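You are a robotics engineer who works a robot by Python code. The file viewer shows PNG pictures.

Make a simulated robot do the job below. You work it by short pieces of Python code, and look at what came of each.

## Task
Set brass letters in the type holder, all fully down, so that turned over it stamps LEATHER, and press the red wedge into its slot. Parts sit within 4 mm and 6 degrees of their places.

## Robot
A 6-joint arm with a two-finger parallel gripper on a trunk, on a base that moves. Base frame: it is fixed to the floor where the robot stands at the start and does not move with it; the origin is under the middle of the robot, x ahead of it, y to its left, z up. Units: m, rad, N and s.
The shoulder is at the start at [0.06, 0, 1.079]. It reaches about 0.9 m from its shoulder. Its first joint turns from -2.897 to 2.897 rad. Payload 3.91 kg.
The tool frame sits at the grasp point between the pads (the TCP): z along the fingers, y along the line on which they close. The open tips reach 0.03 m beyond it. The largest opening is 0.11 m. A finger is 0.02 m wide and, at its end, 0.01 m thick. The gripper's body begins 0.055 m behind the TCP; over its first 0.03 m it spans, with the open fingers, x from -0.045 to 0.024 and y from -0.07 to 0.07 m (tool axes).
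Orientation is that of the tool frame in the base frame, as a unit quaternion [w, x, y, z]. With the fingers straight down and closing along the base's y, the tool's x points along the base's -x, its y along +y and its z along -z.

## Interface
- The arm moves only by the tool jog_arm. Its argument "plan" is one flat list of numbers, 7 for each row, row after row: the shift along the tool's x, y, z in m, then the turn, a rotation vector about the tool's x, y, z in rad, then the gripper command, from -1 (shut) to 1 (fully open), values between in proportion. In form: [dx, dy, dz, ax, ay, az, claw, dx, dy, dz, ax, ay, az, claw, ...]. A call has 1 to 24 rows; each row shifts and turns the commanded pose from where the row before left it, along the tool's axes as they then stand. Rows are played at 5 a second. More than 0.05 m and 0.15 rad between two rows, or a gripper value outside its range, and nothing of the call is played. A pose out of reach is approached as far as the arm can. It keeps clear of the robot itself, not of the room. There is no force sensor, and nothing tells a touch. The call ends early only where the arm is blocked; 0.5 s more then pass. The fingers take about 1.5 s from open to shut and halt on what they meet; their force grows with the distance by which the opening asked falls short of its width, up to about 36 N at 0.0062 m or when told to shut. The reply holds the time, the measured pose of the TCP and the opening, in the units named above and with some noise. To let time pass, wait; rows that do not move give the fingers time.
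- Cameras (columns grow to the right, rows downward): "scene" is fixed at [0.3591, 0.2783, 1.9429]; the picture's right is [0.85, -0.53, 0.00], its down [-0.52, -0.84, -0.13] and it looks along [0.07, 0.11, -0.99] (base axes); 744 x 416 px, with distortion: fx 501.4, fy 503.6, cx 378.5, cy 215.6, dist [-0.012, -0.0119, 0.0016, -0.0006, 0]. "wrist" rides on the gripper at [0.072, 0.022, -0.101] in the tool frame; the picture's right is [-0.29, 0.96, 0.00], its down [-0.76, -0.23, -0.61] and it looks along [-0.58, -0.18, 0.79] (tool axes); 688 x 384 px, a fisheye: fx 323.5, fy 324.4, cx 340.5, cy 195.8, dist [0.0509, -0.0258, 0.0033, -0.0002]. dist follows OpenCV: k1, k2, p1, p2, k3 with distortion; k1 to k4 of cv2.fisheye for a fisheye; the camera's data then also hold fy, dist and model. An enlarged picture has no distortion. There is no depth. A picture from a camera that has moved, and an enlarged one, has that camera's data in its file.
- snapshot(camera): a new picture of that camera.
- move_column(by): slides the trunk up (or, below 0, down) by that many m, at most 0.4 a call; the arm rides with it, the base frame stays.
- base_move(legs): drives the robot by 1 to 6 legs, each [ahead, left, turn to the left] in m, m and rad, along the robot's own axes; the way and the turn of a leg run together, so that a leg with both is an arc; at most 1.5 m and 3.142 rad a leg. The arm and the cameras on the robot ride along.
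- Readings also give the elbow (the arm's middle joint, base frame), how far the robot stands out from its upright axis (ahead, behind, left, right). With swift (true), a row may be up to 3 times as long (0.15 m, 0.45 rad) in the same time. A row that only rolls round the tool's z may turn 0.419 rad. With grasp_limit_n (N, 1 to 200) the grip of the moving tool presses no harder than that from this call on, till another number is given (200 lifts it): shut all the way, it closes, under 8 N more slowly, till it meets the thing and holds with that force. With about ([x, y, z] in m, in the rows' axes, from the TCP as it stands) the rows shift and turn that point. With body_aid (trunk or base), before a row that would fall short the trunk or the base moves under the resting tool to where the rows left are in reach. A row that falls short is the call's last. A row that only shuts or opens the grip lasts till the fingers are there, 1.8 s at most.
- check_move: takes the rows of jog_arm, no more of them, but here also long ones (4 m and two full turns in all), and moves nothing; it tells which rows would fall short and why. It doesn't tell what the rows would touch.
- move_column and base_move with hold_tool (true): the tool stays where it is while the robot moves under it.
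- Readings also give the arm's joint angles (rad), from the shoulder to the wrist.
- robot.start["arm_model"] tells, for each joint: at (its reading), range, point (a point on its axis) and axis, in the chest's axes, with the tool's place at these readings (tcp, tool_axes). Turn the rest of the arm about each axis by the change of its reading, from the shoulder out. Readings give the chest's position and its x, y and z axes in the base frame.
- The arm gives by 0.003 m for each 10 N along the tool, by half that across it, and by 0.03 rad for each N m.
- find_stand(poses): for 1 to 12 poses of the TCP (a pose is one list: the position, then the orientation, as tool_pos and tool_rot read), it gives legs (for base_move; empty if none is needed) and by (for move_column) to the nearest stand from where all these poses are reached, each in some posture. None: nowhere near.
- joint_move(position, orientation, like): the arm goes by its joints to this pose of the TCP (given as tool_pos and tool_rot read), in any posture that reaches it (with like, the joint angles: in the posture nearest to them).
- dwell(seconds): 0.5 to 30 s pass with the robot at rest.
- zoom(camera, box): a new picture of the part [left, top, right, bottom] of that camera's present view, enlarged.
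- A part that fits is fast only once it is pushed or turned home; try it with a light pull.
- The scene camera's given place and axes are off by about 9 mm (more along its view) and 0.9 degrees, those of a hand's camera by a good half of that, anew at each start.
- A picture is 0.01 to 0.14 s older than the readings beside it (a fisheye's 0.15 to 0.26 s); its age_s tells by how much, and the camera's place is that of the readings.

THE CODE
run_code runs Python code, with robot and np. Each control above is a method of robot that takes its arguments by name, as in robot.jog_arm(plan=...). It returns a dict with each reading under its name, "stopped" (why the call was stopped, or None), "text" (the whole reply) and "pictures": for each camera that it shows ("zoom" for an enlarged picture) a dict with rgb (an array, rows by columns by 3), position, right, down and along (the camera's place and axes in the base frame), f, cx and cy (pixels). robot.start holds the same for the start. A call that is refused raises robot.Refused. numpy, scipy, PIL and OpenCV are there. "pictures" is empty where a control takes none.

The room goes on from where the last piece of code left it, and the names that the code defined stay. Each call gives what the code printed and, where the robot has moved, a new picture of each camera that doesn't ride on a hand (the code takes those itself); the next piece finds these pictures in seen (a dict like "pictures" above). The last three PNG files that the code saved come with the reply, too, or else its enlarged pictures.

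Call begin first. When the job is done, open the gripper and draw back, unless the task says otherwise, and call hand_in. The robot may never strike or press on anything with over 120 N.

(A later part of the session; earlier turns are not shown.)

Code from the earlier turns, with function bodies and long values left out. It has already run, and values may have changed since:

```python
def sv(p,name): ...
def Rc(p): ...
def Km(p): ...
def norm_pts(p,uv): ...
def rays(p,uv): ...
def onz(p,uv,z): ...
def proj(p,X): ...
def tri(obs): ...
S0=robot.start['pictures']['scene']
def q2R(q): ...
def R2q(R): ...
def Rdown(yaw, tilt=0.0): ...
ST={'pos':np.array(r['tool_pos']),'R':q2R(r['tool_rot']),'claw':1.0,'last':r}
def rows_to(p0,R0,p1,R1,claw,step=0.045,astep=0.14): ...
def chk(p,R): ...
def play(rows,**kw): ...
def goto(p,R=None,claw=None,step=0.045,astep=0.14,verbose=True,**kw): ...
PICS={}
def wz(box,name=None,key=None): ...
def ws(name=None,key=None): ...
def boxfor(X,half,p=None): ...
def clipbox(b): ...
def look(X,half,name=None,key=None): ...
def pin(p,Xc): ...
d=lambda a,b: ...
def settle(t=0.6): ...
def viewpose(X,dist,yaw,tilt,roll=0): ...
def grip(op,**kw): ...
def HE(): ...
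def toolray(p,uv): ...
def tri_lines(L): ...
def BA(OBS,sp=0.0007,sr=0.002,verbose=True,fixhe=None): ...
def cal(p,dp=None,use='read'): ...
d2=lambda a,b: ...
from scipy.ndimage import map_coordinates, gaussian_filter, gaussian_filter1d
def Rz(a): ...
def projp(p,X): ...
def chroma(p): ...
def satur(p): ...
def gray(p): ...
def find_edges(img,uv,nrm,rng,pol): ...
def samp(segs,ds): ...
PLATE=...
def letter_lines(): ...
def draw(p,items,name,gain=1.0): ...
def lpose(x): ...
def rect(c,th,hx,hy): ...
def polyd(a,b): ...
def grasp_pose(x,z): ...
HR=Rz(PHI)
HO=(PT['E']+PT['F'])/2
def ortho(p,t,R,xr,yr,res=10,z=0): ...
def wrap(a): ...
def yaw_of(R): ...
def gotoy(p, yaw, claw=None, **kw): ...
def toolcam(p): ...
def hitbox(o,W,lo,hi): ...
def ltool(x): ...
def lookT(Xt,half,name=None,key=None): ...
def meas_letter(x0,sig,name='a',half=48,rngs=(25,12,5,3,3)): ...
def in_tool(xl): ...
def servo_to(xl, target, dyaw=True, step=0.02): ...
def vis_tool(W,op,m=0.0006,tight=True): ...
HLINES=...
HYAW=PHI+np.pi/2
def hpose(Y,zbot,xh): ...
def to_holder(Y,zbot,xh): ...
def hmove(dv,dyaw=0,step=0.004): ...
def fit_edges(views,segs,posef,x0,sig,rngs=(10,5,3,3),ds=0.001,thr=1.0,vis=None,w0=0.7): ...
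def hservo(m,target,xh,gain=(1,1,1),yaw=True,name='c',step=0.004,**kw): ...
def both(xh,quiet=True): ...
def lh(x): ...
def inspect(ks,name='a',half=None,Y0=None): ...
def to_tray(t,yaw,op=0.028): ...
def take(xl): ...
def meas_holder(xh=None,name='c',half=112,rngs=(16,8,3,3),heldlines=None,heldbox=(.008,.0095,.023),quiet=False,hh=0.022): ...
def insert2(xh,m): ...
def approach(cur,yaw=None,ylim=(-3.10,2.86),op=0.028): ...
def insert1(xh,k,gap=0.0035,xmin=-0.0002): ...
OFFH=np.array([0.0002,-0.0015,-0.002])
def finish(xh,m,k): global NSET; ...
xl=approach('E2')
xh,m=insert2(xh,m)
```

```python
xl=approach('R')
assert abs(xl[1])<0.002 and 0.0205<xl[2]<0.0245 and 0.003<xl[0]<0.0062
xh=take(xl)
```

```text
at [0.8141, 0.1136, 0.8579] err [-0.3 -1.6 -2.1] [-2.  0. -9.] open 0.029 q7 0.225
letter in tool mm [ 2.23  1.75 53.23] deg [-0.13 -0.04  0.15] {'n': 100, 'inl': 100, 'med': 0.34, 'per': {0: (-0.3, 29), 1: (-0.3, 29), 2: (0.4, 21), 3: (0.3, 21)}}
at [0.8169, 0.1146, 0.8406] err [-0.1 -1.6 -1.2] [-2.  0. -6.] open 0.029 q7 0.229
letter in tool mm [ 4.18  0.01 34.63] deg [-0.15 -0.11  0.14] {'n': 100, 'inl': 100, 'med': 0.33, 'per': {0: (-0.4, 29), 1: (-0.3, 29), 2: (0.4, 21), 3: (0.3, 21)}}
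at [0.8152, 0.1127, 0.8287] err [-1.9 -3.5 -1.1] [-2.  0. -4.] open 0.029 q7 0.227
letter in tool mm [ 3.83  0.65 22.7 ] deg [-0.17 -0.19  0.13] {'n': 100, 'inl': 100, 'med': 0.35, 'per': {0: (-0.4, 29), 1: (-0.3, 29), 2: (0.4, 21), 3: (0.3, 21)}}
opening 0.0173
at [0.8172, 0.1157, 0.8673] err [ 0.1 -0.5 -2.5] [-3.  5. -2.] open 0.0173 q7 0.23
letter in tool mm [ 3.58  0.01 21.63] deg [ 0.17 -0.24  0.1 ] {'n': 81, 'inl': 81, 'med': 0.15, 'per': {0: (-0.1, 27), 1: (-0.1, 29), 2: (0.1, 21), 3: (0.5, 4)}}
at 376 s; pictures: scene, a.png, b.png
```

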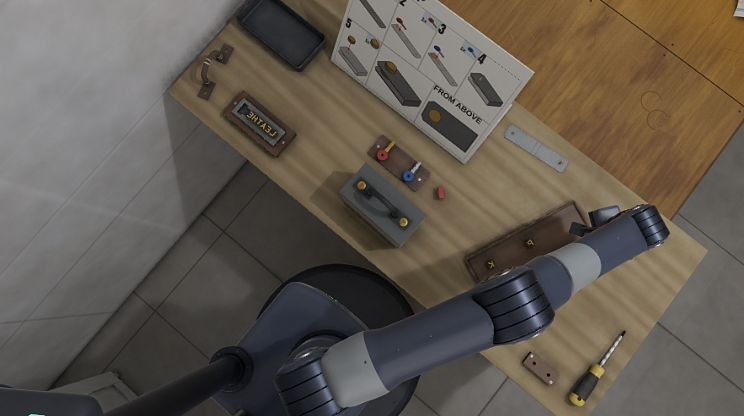

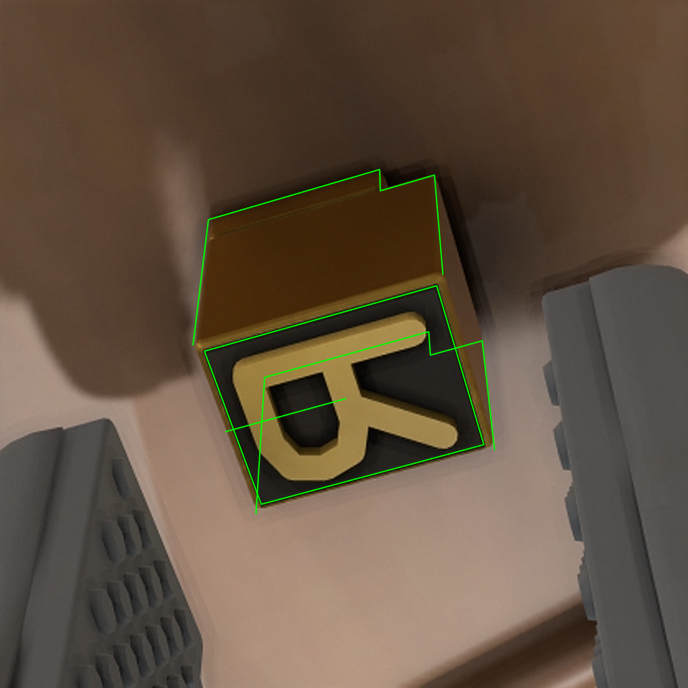

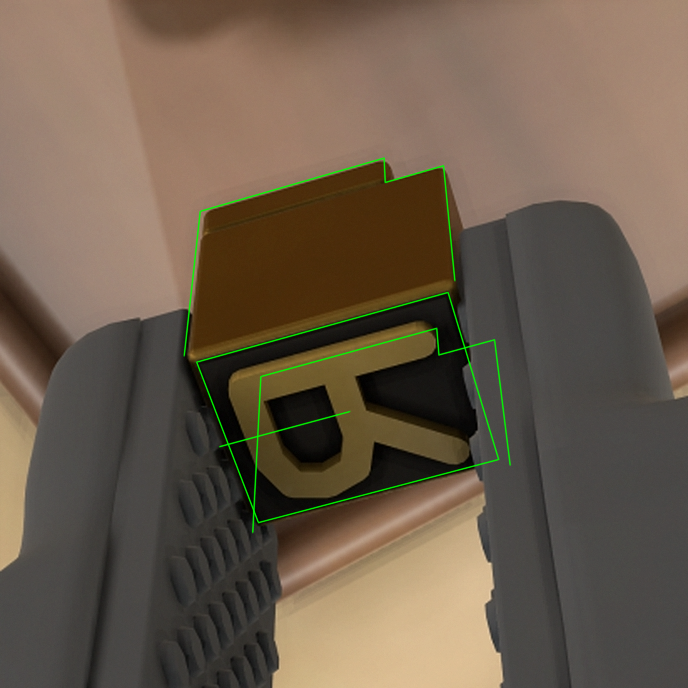

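```python
meas_holder0=meas_holder
REF=(0.0001,0.0639,0.0086)
def meas_holder(xh=None,name='c',hh=0.022,heldlines=None,**kw):
    import io,contextlib
    with contextlib.redirect_stdout(io.StringIO()):
        out=meas_holder0(xh,None,hh=hh,heldlines=heldlines,**kw)
    p=out['pic']; t,R=out['hp']; img=satur(p); op=ST['last']['opening']
    f=lambda x:(t+R@x[:3],R@Rz(x[3]))
    best=None
    for dy in(0,0.0025,-0.0025):
        x,info=fit_edges([(p,img)],PLATE,f,[REF[0],REF[1]+dy,REF[2],0],np.array([.001,.003,.00005,.01]),rngs=(10,5,3,3),ds=0.0005,vis=lambda p,W:vis_tool(W,op))
        if best is None or info['inl']>best[1]['inl']+3: best=(x,info)
    x,info=best; dY=x[1]-REF[1]
    t=t+R@[0,dY,0]; out['hp']=(t,R); out['t']=out['t']-[0,dY,0]
    items=[(HLINES,(t,R),(0,255,255)),(letter_lines()[:1],(t+R@np.array(REF),R),(255,0,255))]
    if xh is not None:
        for k in('top','bot'): out[k]=out[k]-[0,dY,0]
        items.append((heldlines or letter_lines(),ltool(xh),(0,255,0)))
        print('  held top',(out['top']*1000).round(2),'bot',(out['bot']*1000).round(2),'deg',np.degrees(out['rv']).round(2),'ref',(x[:2]*1000).round(2),info['inl'])
    else: print('  tcp in holder',(out['t']*1000).round(2),'ref',(x[:2]*1000).round(2),info['inl'])
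    if name: draw(p,items,name,1.5)
    return out
xh,m=insert1(xh,6,gap=0.003,xmin=0.0)
xh,m=insert2(xh,m)
```

```text
at [0.3086, 0.7986, 0.8708] err [ 3.  -0.7 -3.5] [ 1.  4. -4.] open 0.0173 q7 -0.536
letter in tool mm [ 3.46 -0.06 21.9 ] deg [ 0.15 -0.24  0.06] {'n': 81, 'inl': 81, 'med': 0.11, 'per': {0: (-0.0, 27), 1: (-0.0, 29), 2: (0.1, 21), 3: (0.3, 4)}}
  held top [ 2.23 96.82 38.04] bot [ 2.2  96.95 16.04] deg [ 0.35  0.08 -0.18] ref [ 0.08 63.65] 100
moved [ -3.    -2.15 -10.54]
  held top [-2.1  95.15 27.62] bot [-2.13 95.28  5.62] deg [ 0.34  0.09 -0.19] ref [ 0.25 63.64] 100
moved [ 1.33 -0.48 -3.82]
  held top [ 0.08 95.25 24.6 ] bot [ 0.08 95.34  2.6 ] deg [ 0.23  0.01 -0.21] ref [ 0.14 63.66] 100
moved [-0.  -0.  -4.7]
  held top [-0.06 94.91 19.09] bot [-0.07 95.01 -2.91] deg [ 0.24  0.01 -0.21] ref [ 0.16 63.68] 100
  held top [-0.04 94.98 19.21] bot [-0.04 95.07 -2.79] deg [ 0.24  0.01 -0.21] ref [ 0.16 63.68] 100
  held top [ 0.93 95.07 19.06] bot [ 0.93 95.15 -2.94] deg [ 0.22  0.01 -0.22] ref [ 0.12 63.71] 100
moved [-0.   -0.   -4.26]
  held top [ 0.69 94.8  15.64] bot [ 0.69 94.89 -6.36] deg [ 0.23  0.01 -0.21] ref [ 0.15 63.72] 100
letter in tool mm [ 3.37 -0.08 22.06] deg [ 0.13 -0.31  0.09] {'n': 81, 'inl': 81, 'med': 0.12, 'per': {0: (0.0, 27), 1: (-0.0, 29), 2: (0.1, 21), 3: (0.2, 4)}}
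  held top [ 0.71 94.89 15.47] bot [ 0.71 95.   -6.53] deg [ 0.3   0.02 -0.25] ref [ 0.15 63.72] 100
letter in tool mm [ 3.35 -0.09 22.1 ] deg [ 0.12 -0.33  0.07] {'n': 81, 'inl': 81, 'med': 0.09, 'per': {0: (-0.0, 27), 1: (-0.0, 29), 2: (0.0, 21), 3: (0.1, 4)}}
  held top [-0.08 95.09 11.68] bot [ -0.06  95.24 -10.32] deg [ 0.41 -0.05 -0.2 ] ref [ 0.19 63.6 ] 100
at 397 s; pictures: scene, b.png, c.png
```

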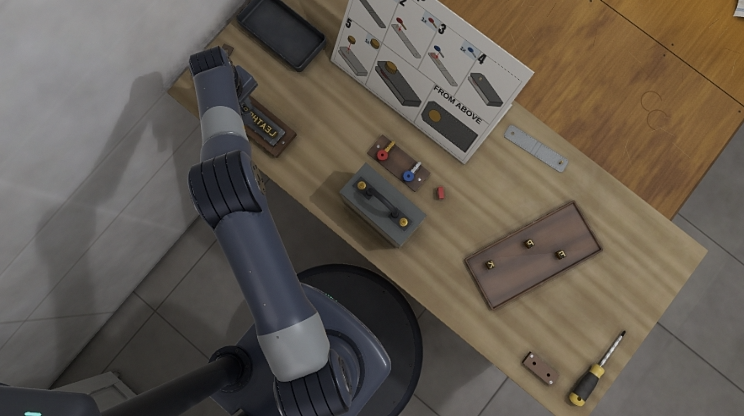

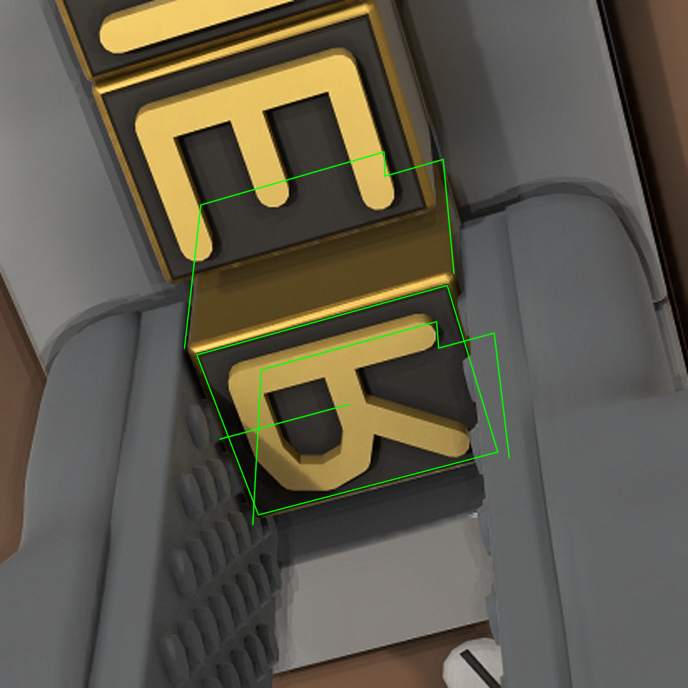

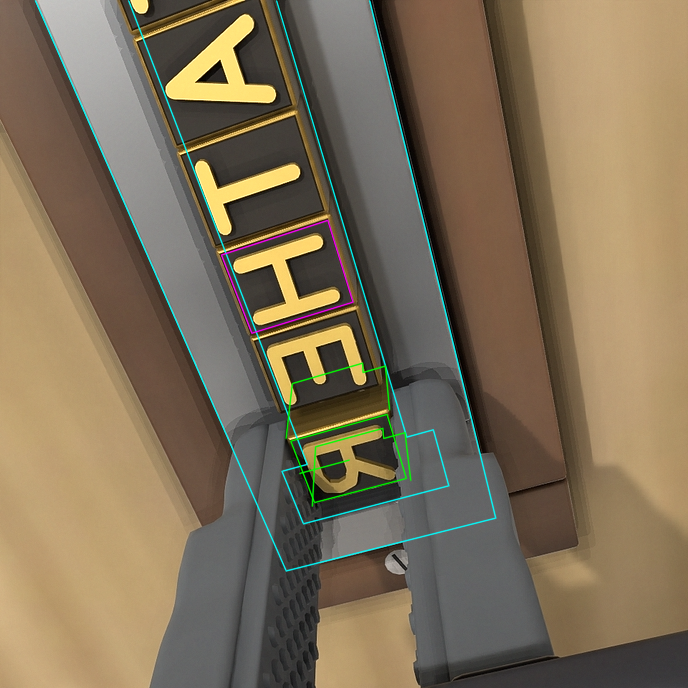

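```python
finish(xh,m,6)
```

```text
letter in tool mm [ 3.4  -0.07 22.02] deg [ 0.1  -0.26  0.04] {'n': 81, 'inl': 81, 'med': 0.1, 'per': {0: (-0.0, 27), 1: (-0.0, 29), 2: (-0.0, 21), 3: (0.1, 4)}}
  held top [ 0.31 91.36 11.75] bot [  0.27  91.5  -10.24] deg [ 0.37  0.12 -0.17] ref [ 0.2  63.62] 100
letter in tool mm [ 3.38 -0.07 22.05] deg [ 0.07 -0.27  0.02] {'n': 81, 'inl': 81, 'med': 0.1, 'per': {0: (-0.0, 27), 1: (-0.0, 29), 2: (0.0, 21), 3: (0.1, 4)}}
  held top [ 0.53 91.35 11.66] bot [  0.47  91.5  -10.34] deg [ 0.39  0.16 -0.17] ref [ 0.27 63.65] 100
letter in tool mm [ 3.37 -0.08 22.08] deg [ 0.05 -0.28  0.04] {'n': 81, 'inl': 79, 'med': 0.09, 'per': {0: (-0.0, 27), 1: (-0.0, 29), 2: (0.0, 21), 3: (0.1, 4)}}
  held top [ 0.54 91.28 11.81] bot [  0.5   91.56 -10.19] deg [ 0.71  0.12 -0.17] ref [ 0.28 63.47] 100
letter in tool mm [ 3.42 -0.05 21.98] deg [ 0.03 -0.19  0.01] {'n': 81, 'inl': 81, 'med': 0.08, 'per': {0: (-0.0, 27), 1: (-0.0, 29), 2: (0.1, 21), 3: (0.0, 4)}}
  held top [ 0.92 91.27 10.92] bot [  0.86  91.45 -11.08] deg [ 0.47  0.17 -0.14] ref [ 0.3  63.58] 100
  tcp in holder [ 0.92 94.08 61.36] ref [ 0.13 63.68] 100
 letter 4 [ 0.11 63.88  8.53] [0.01 0.02 0.59] 100 100 0.13
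 letter 5 [ 0.7  78.16  8.82] [0.04 0.03 1.55] 100 100 0.25
 letter 6 [ 0.81 92.62  8.32] [-0.01  0.02  0.78] 100 100 0.11
at 406 s; pictures: scene, b.png, c.png, a.png
```

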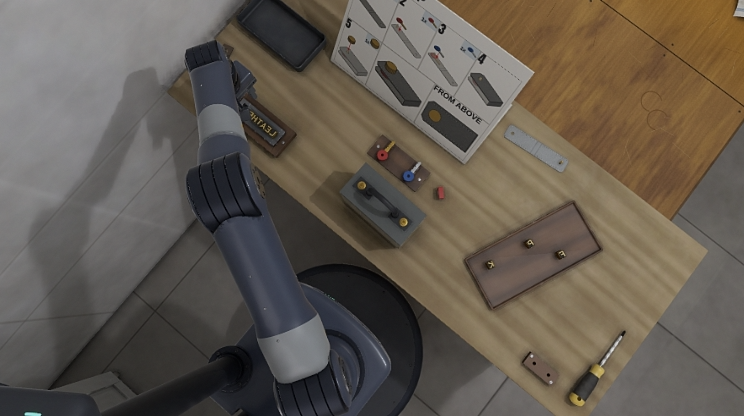

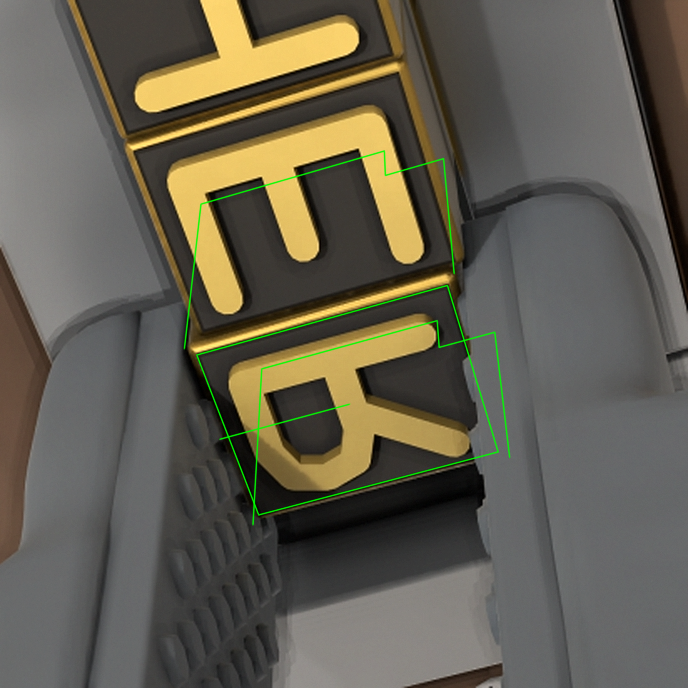

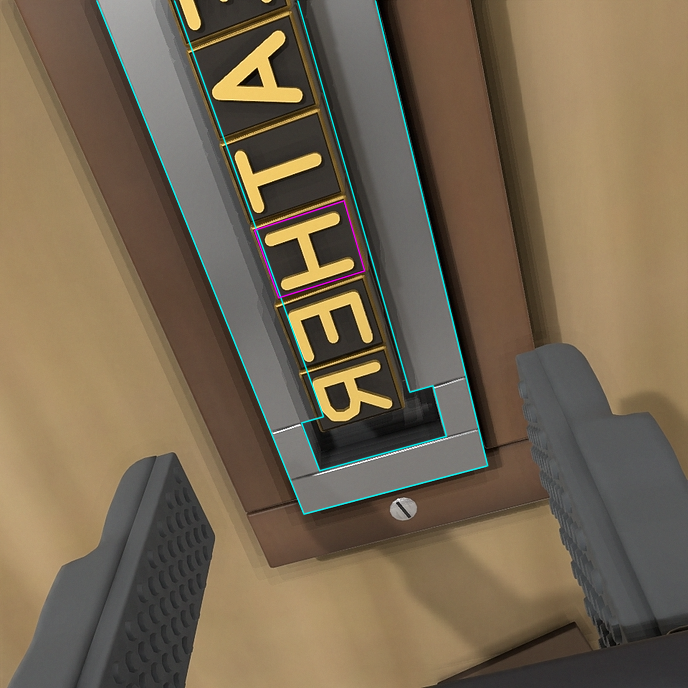

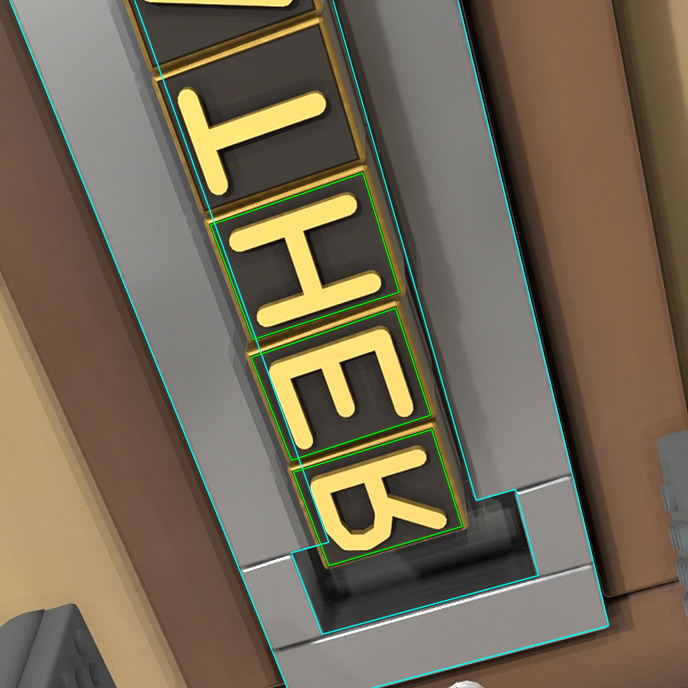

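```python
gotoy(HO+HR@[0,0.085,0.085],HYAW,claw=1.0)
gotoy(HO+HR@[0.04,0.106-0.0206,0.085]-OFFH,HYAW-np.pi/2); settle()
p=look(HO+HR@[0,0.100,0.0],50,None,'S1'); draw(p,[],'a',1.8)
gotoy(HO+HR@[0.0,0.05-0.0206,0.10]-OFFH,HYAW-np.pi/2); settle()
p=look(HO+HR@[0,0.056,0.0],115,None,'S2'); draw(p,[],'b',1.5)
```

```text
at [0.3108, 0.7855, 0.8925] err [ 0.7  0.4 -3.2] [-4. -2. -1.] open 0.1098 q7 -0.543
at [0.3491, 0.8006, 0.8946] err [ 1.4  0.7 -3.1] [ 1. -6. -8.] open 0.1098 q7 0.981
at [0.3272, 0.7318, 0.9111] err [-0.6 -2.2 -1.6] [-4. -3. -6.] open 0.1098 q7 0.983
at 412 s; pictures: scene, a.png, b.png
```

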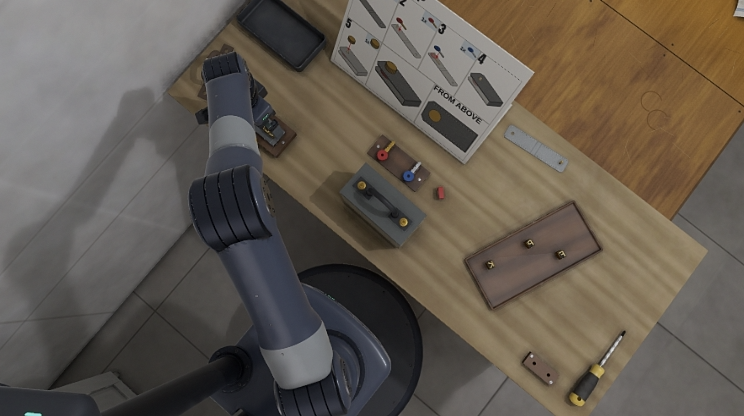

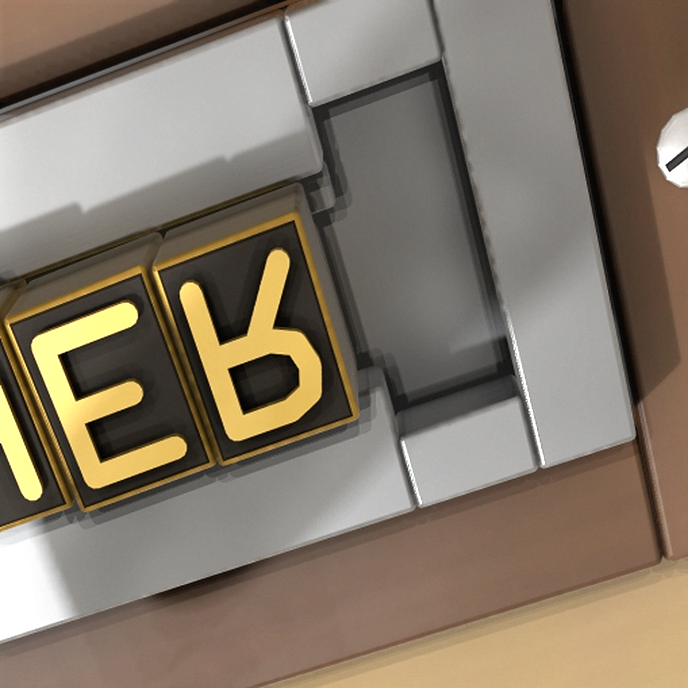

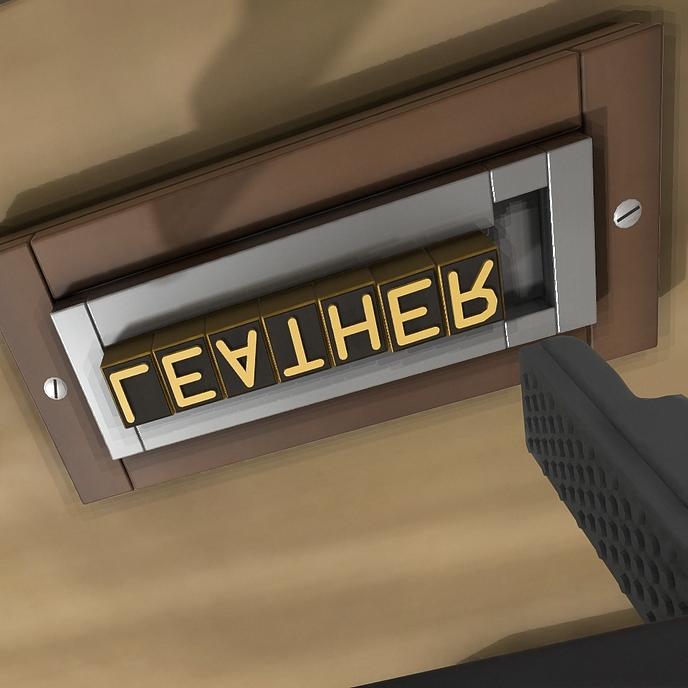

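```python
Xw=onz(cal(PICS['wd1']),[(381,432)],0.805)[0]; print(Xw)
gotoy([ST['pos'][0],ST['pos'][1],1.02],0.6,verbose=False)
gotoy([0.47,0.47,1.03],0.8,verbose=False)
gotoy([0.585,0.33,1.0],1.4); settle()
ws('a','wd2'); look(Xw,70,'b','wd3')
gotoy([0.60,0.27,0.96],1.4); settle()
look(Xw,70,'c','wd4'); p=ws(None,'wd5')
```

```text
[0.5961 0.3829 0.805 ]
at [0.5861, 0.3301, 0.9977] err [ 1.1  0.1 -2.3] [-3.  3. -6.] open 0.1098 q7 -1.061
at [0.5985, 0.2692, 0.9584] err [-1.5 -0.8 -1.6] [ 0.  3. -6.] open 0.1098 q7 -1.21
at 420 s; pictures: scene, a.png, b.png, c.png
```

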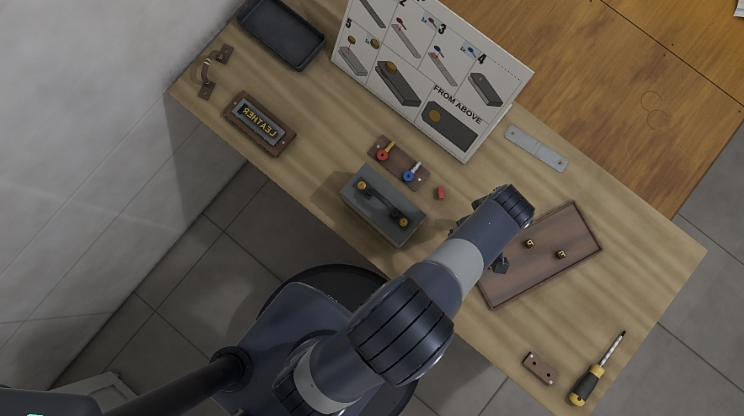

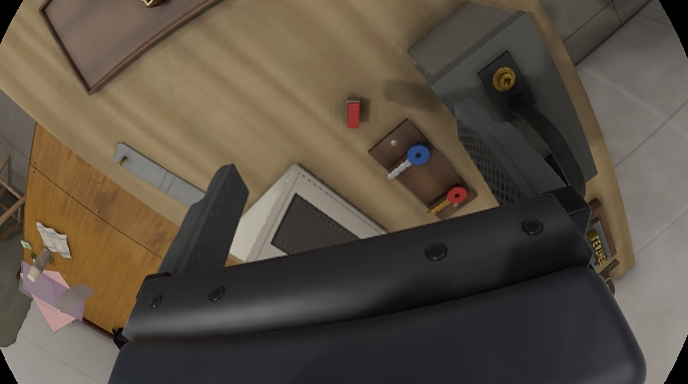

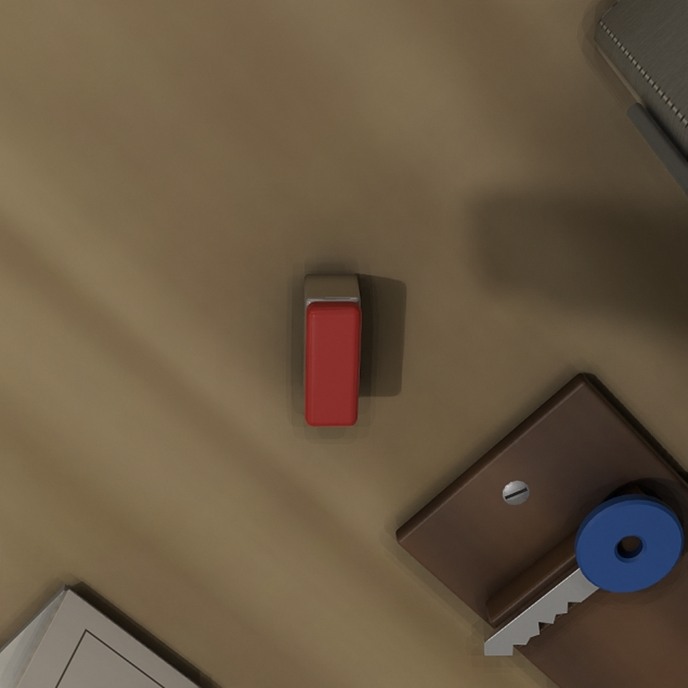

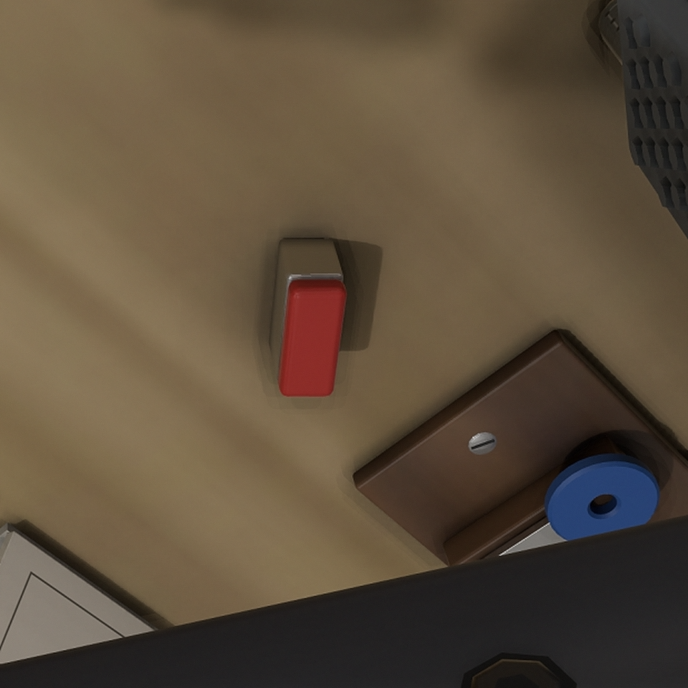

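```python
def T(**kw): 
    X,e=tri([(cal(PICS[k]),uv) for k,uv in kw.items()]); return X,np.round(np.array(e)*1000,1)
WP={}
for n,kw in dict(a=dict(wd1=(337,377),wd3=(361,303),wd4=(347,281)),b=dict(wd1=(452,438),wd3=(358,425),wd4=(333,396)),c=dict(wd1=(425,487),wd3=(305,425),wd4=(279,396)),d=dict(wd1=(309,427),wd3=(307,303),wd4=(288,280)),
 a2=dict(wd1=(335,349),wd3=(358,274),wd4=(332,238)),d2=dict(wd1=(306,398),wd3=(305,274),wd4=(280,238)),
 box=dict(wd1=(228,181),wd3=(629,110)),sheet=dict(wd3=(68,587),wd4=(8,527)),screw=dict(wd1=(655,297),wd3=(516,493),wd4=(482,444)),key=dict(wd3=(629,544),wd4=(602,503))).items():
    X,e=T(**kw); WP[n]=X; print(n,X,e)
print(np.linalg.norm(WP['a']-WP['b']),np.linalg.norm(WP['a']-WP['d']),np.linalg.norm(WP['a2']-WP['d2']))
WC=(WP['a']+WP['b']+WP['c']+WP['d'])/4; v=WP['b']+WP['c']-WP['a']-WP['d']; WTH=np.arctan2(v[1],v[0]); print(WC,np.degrees(WTH))
print('box top',onz(cal(PICS['wd2']),[(427,81),(528,12),(596,174)],WP['box'][2]),onz(cal(PICS['wd0']),[(565,17)],WP['box'][2]))
print('scene box',onz(S0,[(365,164),(426,217),(399,248),(340,194)],WP['box'][2]))
sv(PICS['wd5'],'a.png')
gotoy([0.60,0.27,1.08],0.6); settle(); ws('b','wd6')
```

```text
a [0.5866 0.3737 0.8   ] [0.2 0.7 0.8]
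b [0.5988 0.398  0.8023] [0.5 0.6 0.3]
c [0.6096 0.3933 0.8011] [0.2 0.7 0.5]
d [0.5973 0.3687 0.7988] [0.2 0.4 0.6]
a2 [0.5869 0.3744 0.781 ] [0.6 0.2 0.7]
d2 [0.5972 0.3687 0.7818] [0.6 0.5 1. ]
box [0.5323 0.3469 0.8585] [4.9 4.9]
sheet [0.6877 0.4131 0.7833] [0. 0.]
screw [0.5746 0.4383 0.7878] [0.2 0.6 0.4]
key [0.5549 0.4541 0.8037] [0.4 0.4]
0.02729143856528827 0.011915814892759578 0.011743562111683982
[0.5981 0.3834 0.8005] 63.30477706886966
box top [[0.5249 0.3586 0.8585]
 [0.426  0.3358 0.8585]
 [0.3705 0.5317 0.8585]] [[0.4773 0.542  0.8585]]
scene box [[0.4687 0.5117 0.8585]
 [0.5201 0.3415 0.8585]
 [0.4343 0.3154 0.8585]
 [0.387  0.4835 0.8585]]
at [0.6019, 0.2693, 1.0776] err [ 1.9 -0.7 -2.4] [-4. -1. -1.] open 0.1098 q7 -0.407
at 423 s; pictures: scene, a.png, b.png
```

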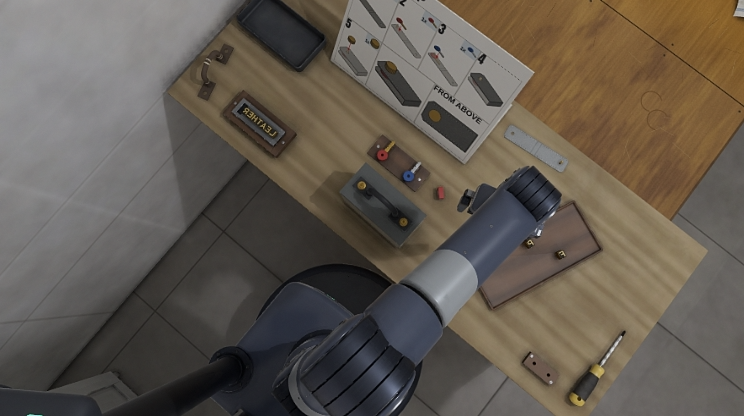

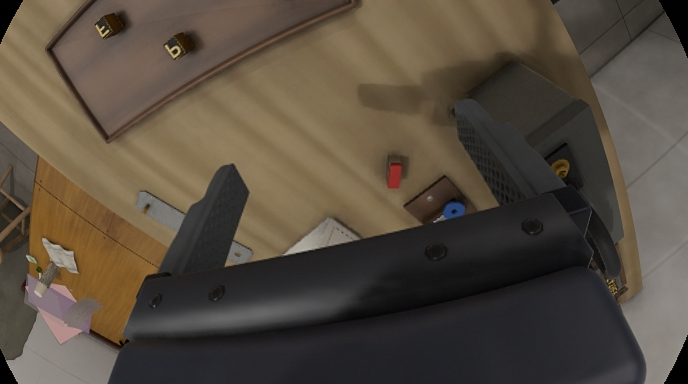

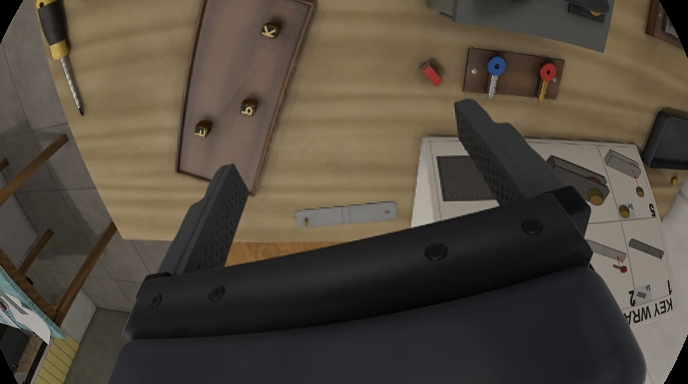

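```python
print('box',T(wd2=(427,81),wd0=(347,59),wd1=(228,181)), T(wd6=(604,52),wd0=(565,17)))
WYAW=WTH-np.pi/2
gotoy([0.595,0.37,1.02],WYAW,claw=0.042/0.055-1)
gotoy([WC[0],WC[1]+0.001,0.92],WYAW); settle(); ws('c')
gotoy([WC[0],WC[1]+0.001,0.865],WYAW,step=0.015); settle()
p=lookT([0,0,0.07],50,None,'wg1'); draw(p,[],'a',1.4)
```

```text
box (array([0.5289, 0.3495, 0.8842]), array([1.5, 0.7, 0.8])) (array([0.4769, 0.5114, 0.9011]), array([0.8, 0.8]))
at [0.5967, 0.3695, 1.0161] err [ 1.7 -0.5 -3.9] [-3.  5. -2.] open 0.0674 q7 0.876
at [0.6001, 0.3851, 0.9171] err [ 2.   0.7 -2.9] [-3.  5. -5.] open 0.0422 q7 0.901
at [0.5986, 0.3861, 0.8628] err [ 0.5  1.7 -2.2] [-3.  5. -5.] open 0.0422 q7 0.902
at 430 s; pictures: scene, c.png, a.png
```

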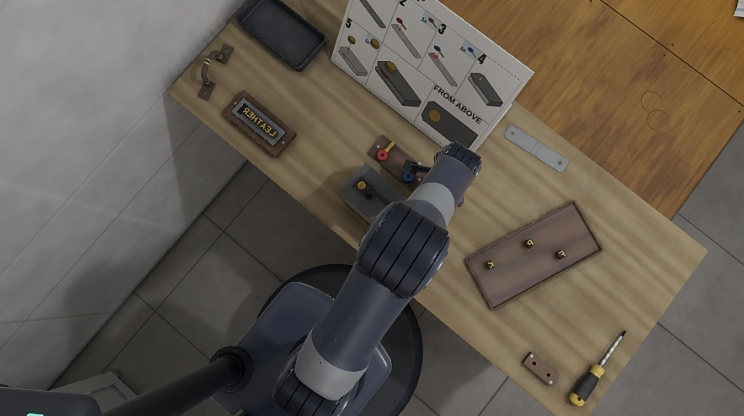

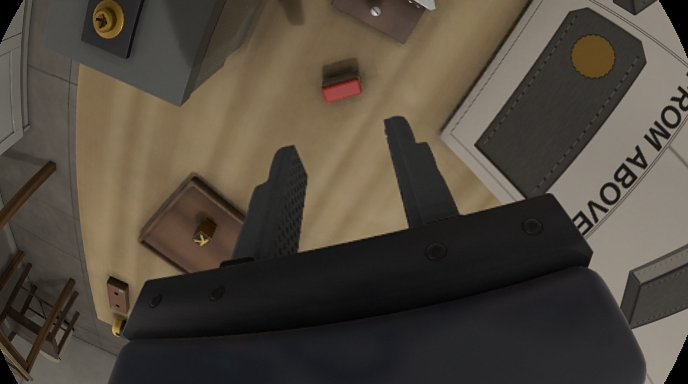

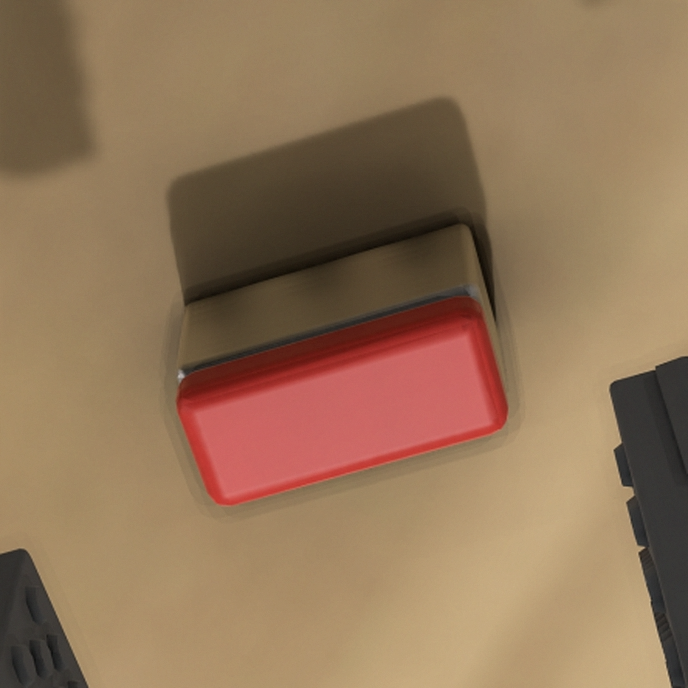

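```python
p=ws('a','wd7')
pw=PICS['wg1']
print('cap top',onz(cal(pw),[(191,408),(471,323),(495,420),(224,500)],0.803))
for z in(0.7805,): print('bottom',onz(cal(pw),[(184,304),(468,222)],z))
```

```text
cap top [[0.5888 0.3766 0.803 ]
 [0.5998 0.399  0.803 ]
 [0.6078 0.3947 0.803 ]
 [0.5969 0.3724 0.803 ]]
bottom [[0.5873 0.3754 0.7805]
 [0.6    0.4    0.7805]]
at 430 s; pictures: a.png
```

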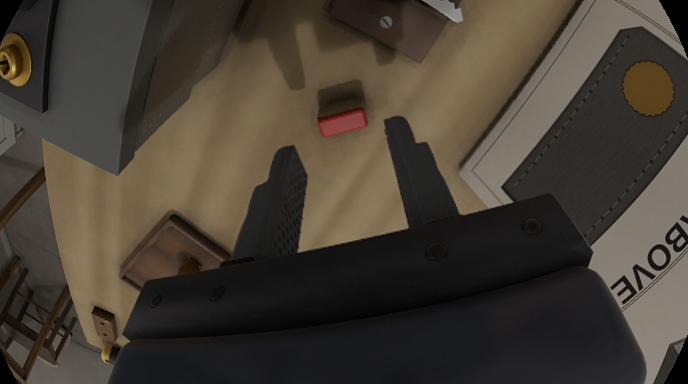

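```python
XB,e=T(wd7=(118,176),wd2=(427,81),wd0=(347,59),wd1=(228,181)); print(XB,e)
Rg=Rdown(WYAW); print('box corner in tool at grasp',Rg.T@(XB-np.array([WC[0],WC[1],0.8255])))
# wedge model, frame like a letter: X along the long side, origin at the cap's top
WL,WT,WH=14.0,6.0,22.0
def wedge_lines():
    L=[[(WL,WT,0),(-WL,WT,0),(-WL,-WT,0),(WL,-WT,0),(WL,WT,0)],[(WL,-WT,0),(WL,-WT,-WH),(-WL,-WT,-WH),(-WL,-WT,0)]]
    return [np.array(l,float)/1000 for l in L]
def redness(p):
    a=gaussian_filter(np.asarray(p['rgb'],float),(0.8,0.8,0)); return 100*(a[...,0]-a[...,1])/(a[...,0]+a[...,1]+20)
tc=toolcam(pw)
for uv in[(191,408),(471,323),(495,420),(224,500)]: print((onz(tc,[uv],0.061)*1000).round(1))
for uv in[(184,304),(468,222)]: print((onz(tc,[uv],0.083)*1000).round(1))
```

```text
[0.5279 0.3485 0.8905] [1.3 2.5 1.5 1.4]
box corner in tool at grasp [ 0.047  -0.0627 -0.065 ]
[[  3.8 -12.8  61. ]]
[[ 4.1 12.3 61. ]]
[[-5.  12.1 61. ]]
[[ -5.4 -12.9  61. ]]
[[  4.8 -14.3  83. ]]
[[ 4.5 13.4 83. ]]
at 430 s; pictures: none, as the robot has not moved
```

```python
gotoy(ST['pos']+ST['R']@np.array([-0.0006,-0.0003,0.026]),ST['yaw'],step=0.01); settle()
p=lookT([0,0,0.042],55,None,'wg2'); draw(toolcam(p),[(wedge_lines(),ltool([0,0,0.035,0,0,0]),(0,255,0))],'a',1.4)
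ws('c')
```

```text
at [0.5993, 0.3826, 0.8368] err [ 0.8 -1.3 -2.2] [-3.  5. -5.] open 0.0422 q7 0.897
at 431 s; pictures: scene, a.png, c.png
```

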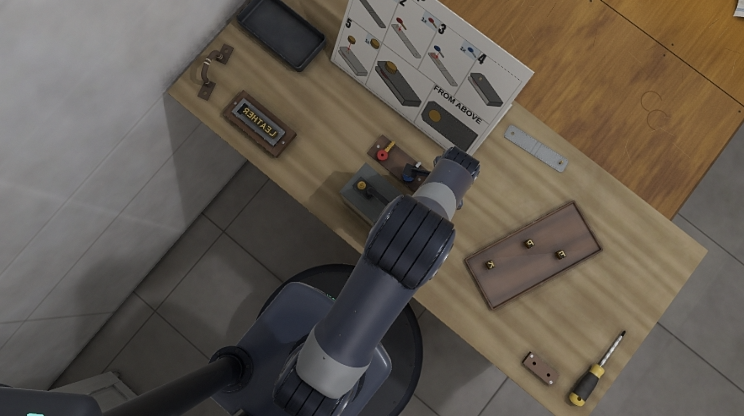

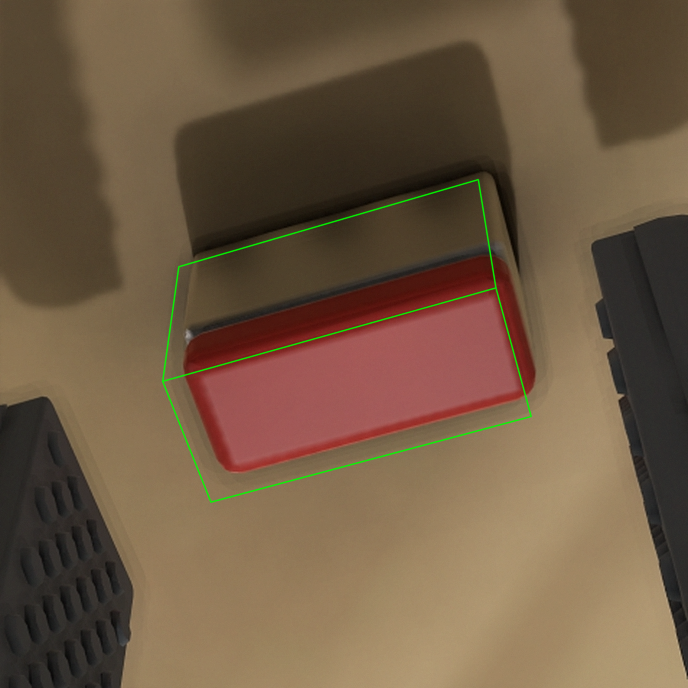

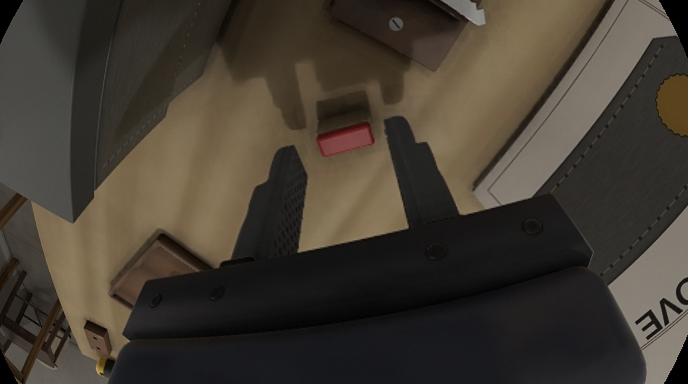

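```python
tc=toolcam(PICS['wg2'])
zt=ST['last']['tool_pos'][2]
for ztab in(0.055,0.0565,0.058):
    B=onz(tc,[(192,257),(492,169)],ztab)*1000; print('table',ztab,B.round(1).tolist(),np.linalg.norm(B[0]-B[1]).round(2))
for z in(0.035,0.0365,0.038):
    Tt=onz(tc,[(201,374),(497,294),(521,392),(237,457)],z)*1000; print('top',z,Tt.mean(0).round(2),np.linalg.norm(Tt[0]-Tt[1]).round(2),np.linalg.norm(Tt[1]-Tt[2]).round(2),np.degrees(np.arctan2(*(Tt[1]+Tt[2]-Tt[0]-Tt[3])[[0,1]])).round(2))
print(T(wg2=(364,380),wd1=(380,432),wd3=(333,365),wd4=(312,342),wg1=(344,411)))
print(T(wg2=(395,24),wd1=(655,297)) if False else '')
```

```text
table 0.055 [[7.3, -12.1, 55.0], [7.3, 15.5, 55.0]] 27.59
table 0.0565 [[6.7, -12.4, 56.5], [6.7, 15.4, 56.5]] 27.85
table 0.058 [[6.1, -12.7, 58.0], [6.1, 15.4, 58.0]] 28.11
top 0.035 [ 1.23  1.63 35.  ] 24.75 9.02 -1.52
top 0.0365 [ 0.47  1.43 36.5 ] 25.01 9.12 -1.52
top 0.038 [-0.29  1.23 38.  ] 25.27 9.21 -1.52
(array([0.5987, 0.384 , 0.7998]), array([0.8, 0.9, 0.4, 1. , 1. ]))
at 431 s; pictures: none, as the robot has not moved
```

```python
gotoy(ST['pos']+ST['R']@np.array([0.0004,0.0014,0.0132]),ST['yaw'],step=0.007); settle()
WH=20.0
p=lookT([0,0,0.03],60,None,'wg3'); draw(toolcam(p),[(wedge_lines(),ltool([0,0,0.0235,0,0,0]),(0,255,0))],'a',1.4)
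r=grip(0.0,grasp_limit_n=20); r=settle(); print(r['opening'])
gotoy(ST['pos']+[0,0,0.05],ST['yaw'],step=0.015); settle()
p=lookT([0,0,0.03],60,None,'wg4'); draw(toolcam(p),[],'b',1.4)
```

```text
at [0.5986, 0.3857, 0.8236] err [-0.2  0.4 -2.2] [-3.  5. -5.] open 0.0422 q7 0.901
0.027
at [0.5997, 0.3838, 0.8749] err [ 0.9 -1.5 -0.9] [-0. -2. -2.] open 0.027 q7 0.902
at 437 s; pictures: scene, a.png, b.png
```

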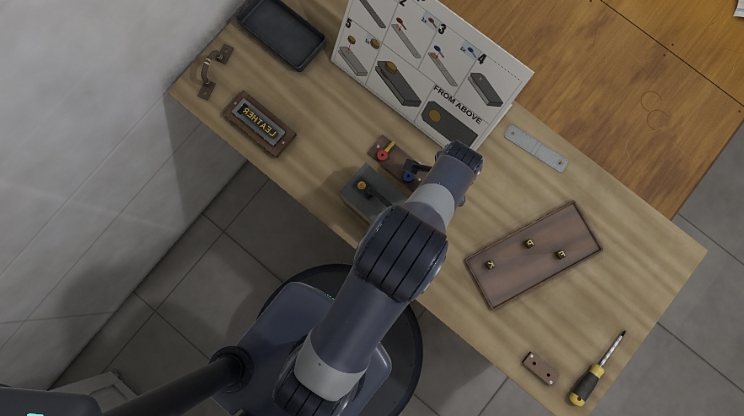

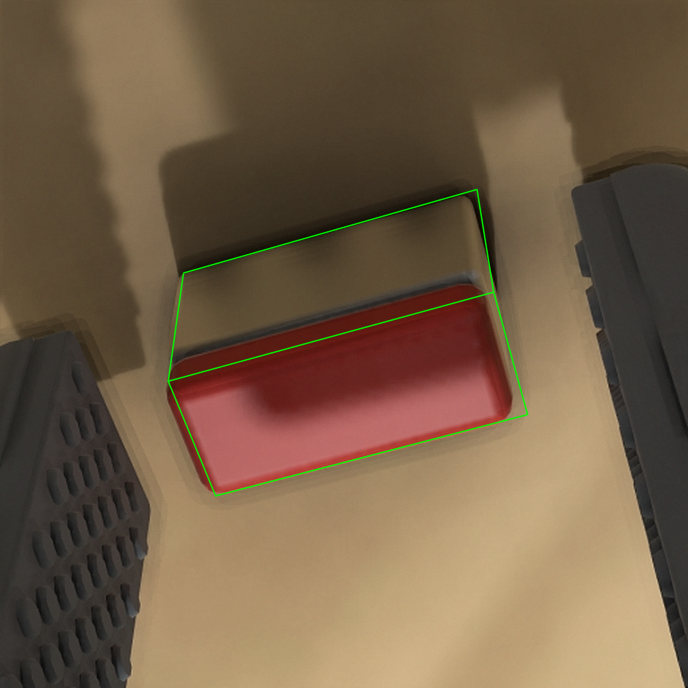

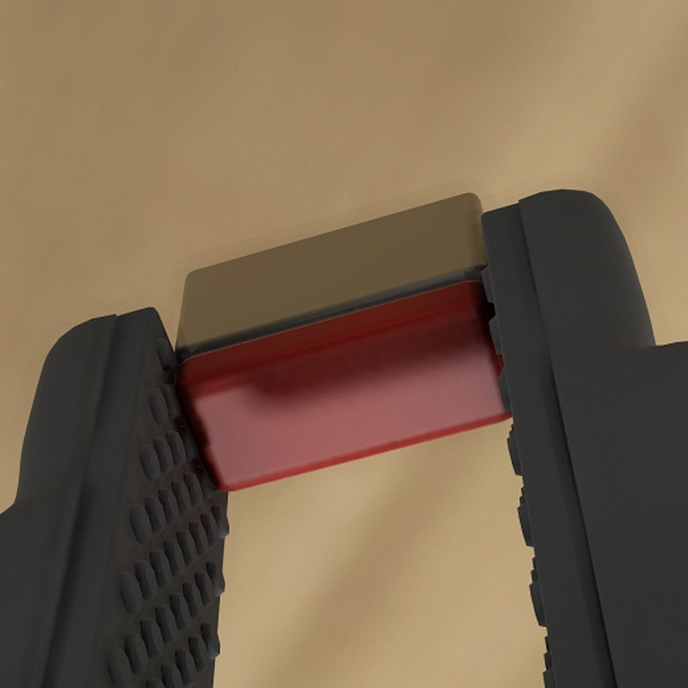

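```python
tc=toolcam(PICS['wg4'])
for z in(0.0425,0.0435,0.0445): print(z,(onz(tc,[(200,268),(462,193),(185,273),(480,190)],z)*1000).round(2).tolist())
for z in(0.0235,): print('rear top',(onz(tc,[(240,489),(490,425)],z+0.0006)*1000).round(2).tolist())
xw=np.array([0.0001,0,0.0235,0.0035,0,0])
gotoy([ST['pos'][0],ST['pos'][1],1.02],ST['yaw'],step=0.03,verbose=False)
gotoy([0.47,0.52,1.03],0.8,verbose=False)
YW=0.1063
t=HO+HR@[0,YW,0.02]-Rdown(HYAW)@(xw[:3]+[0,0,0.020])-np.array([0.0015,-0.001,-0.002])
gotoy([t[0]+0.01,t[1]-0.03,1.0],HYAW,verbose=False)
gotoy(t+[0,0,0.02],HYAW,verbose=False); gotoy(t,HYAW,step=0.01); settle()
WK=dict(hh=0.020,heldlines=wedge_lines(),heldbox=(.007,.0145,.021))
m=meas_holder(xw,**WK)
p=lookT([0,0,0.04],60,None,'wg5'); draw(toolcam(p),[(wedge_lines(),ltool(xw),(0,255,0)),(HLINES,m['hp'],(0,255,255))],'b',1.5)
```

```text
0.0425 [[6.42, -12.12, 42.5], [6.45, 12.71, 42.5], [6.35, -13.61, 42.5], [6.26, 14.32, 42.5]]
0.0435 [[5.97, -12.34, 43.5], [6.0, 12.66, 43.5], [5.9, -13.84, 43.5], [5.81, 14.28, 43.5]]
0.0445 [[5.52, -12.56, 44.5], [5.56, 12.61, 44.5], [5.45, -14.07, 44.5], [5.36, 14.23, 44.5]]
rear top [[-6.38, -11.85, 24.1], [-6.48, 10.69, 24.1]]
at [0.3039, 0.8067, 0.8727] err [ 2.1  0.3 -3.5] [-3.  2. -7.] open 0.027 q7 -0.524
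  held top [  0.7  109.05  37.63] bot [  0.71 109.    17.63] deg [-0.14 -0.02 -0.32] ref [ 0.14 63.48] 100
at 445 s; pictures: scene, c.png, b.png
```

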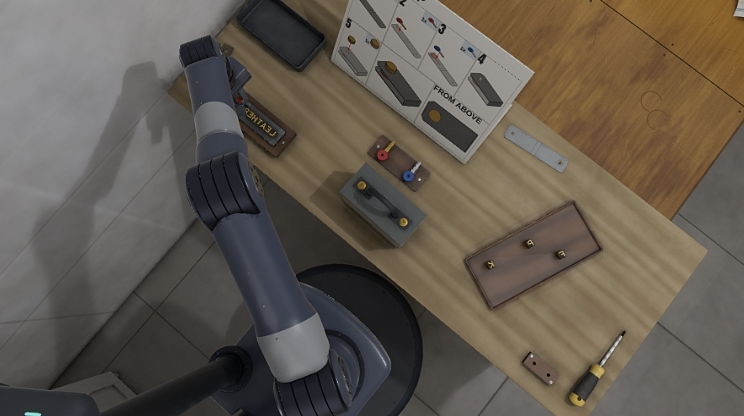

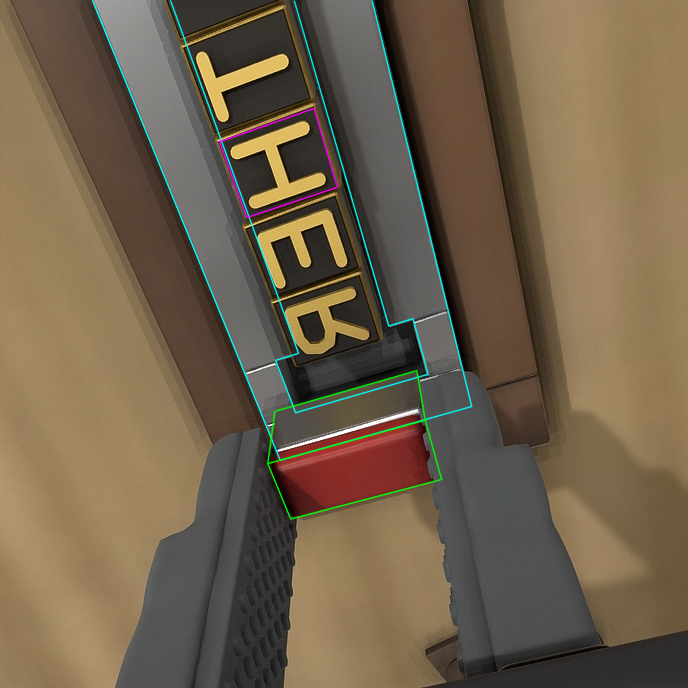

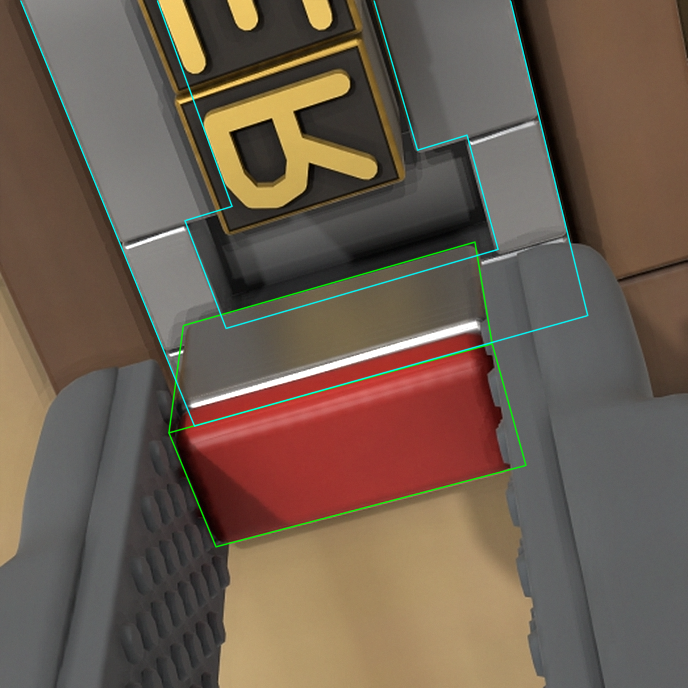

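```python
xw=np.array([0.0002,0,0.0235,0.0035,0,0]); YW=0.10665
def wshow(m,name='b',half=55):
    p=lookT([0.003,0,0.036],half,None,'wg5'); draw(toolcam(p),[(wedge_lines(),ltool(xw),(0,255,0)),(HLINES,m['hp'],(0,255,255))],name,1.5); draw(p,[],'a',1.7)
m=hservo(m,[0,YW,0.006],xw,**WK)
m=hservo(m,[0,YW,0.002],xw,**WK)
m=hservo(m,[0,YW,0.0018],xw,**WK)
wshow(m)
```

```text
moved [ -0.71  -2.35 -11.63]
  held top [ -0.36 106.32  26.07] bot [ -0.33 106.24   6.07] deg [-0.24 -0.08 -0.35] ref [ 0.18 63.61] 100
moved [ 0.33  0.41 -4.07]
  held top [  0.18 106.61  21.73] bot [  0.18 106.56   1.73] deg [-0.16 -0.01 -0.33] ref [ 0.2  65.43] 100
moved [-0.18  0.09  0.07]
  held top [  0.18 106.63  21.76] bot [  0.18 106.58   1.76] deg [-0.16 -0.01 -0.34] ref [ 0.2 65.4] 100
at 449 s; pictures: scene, c.png, b.png, a.png
```

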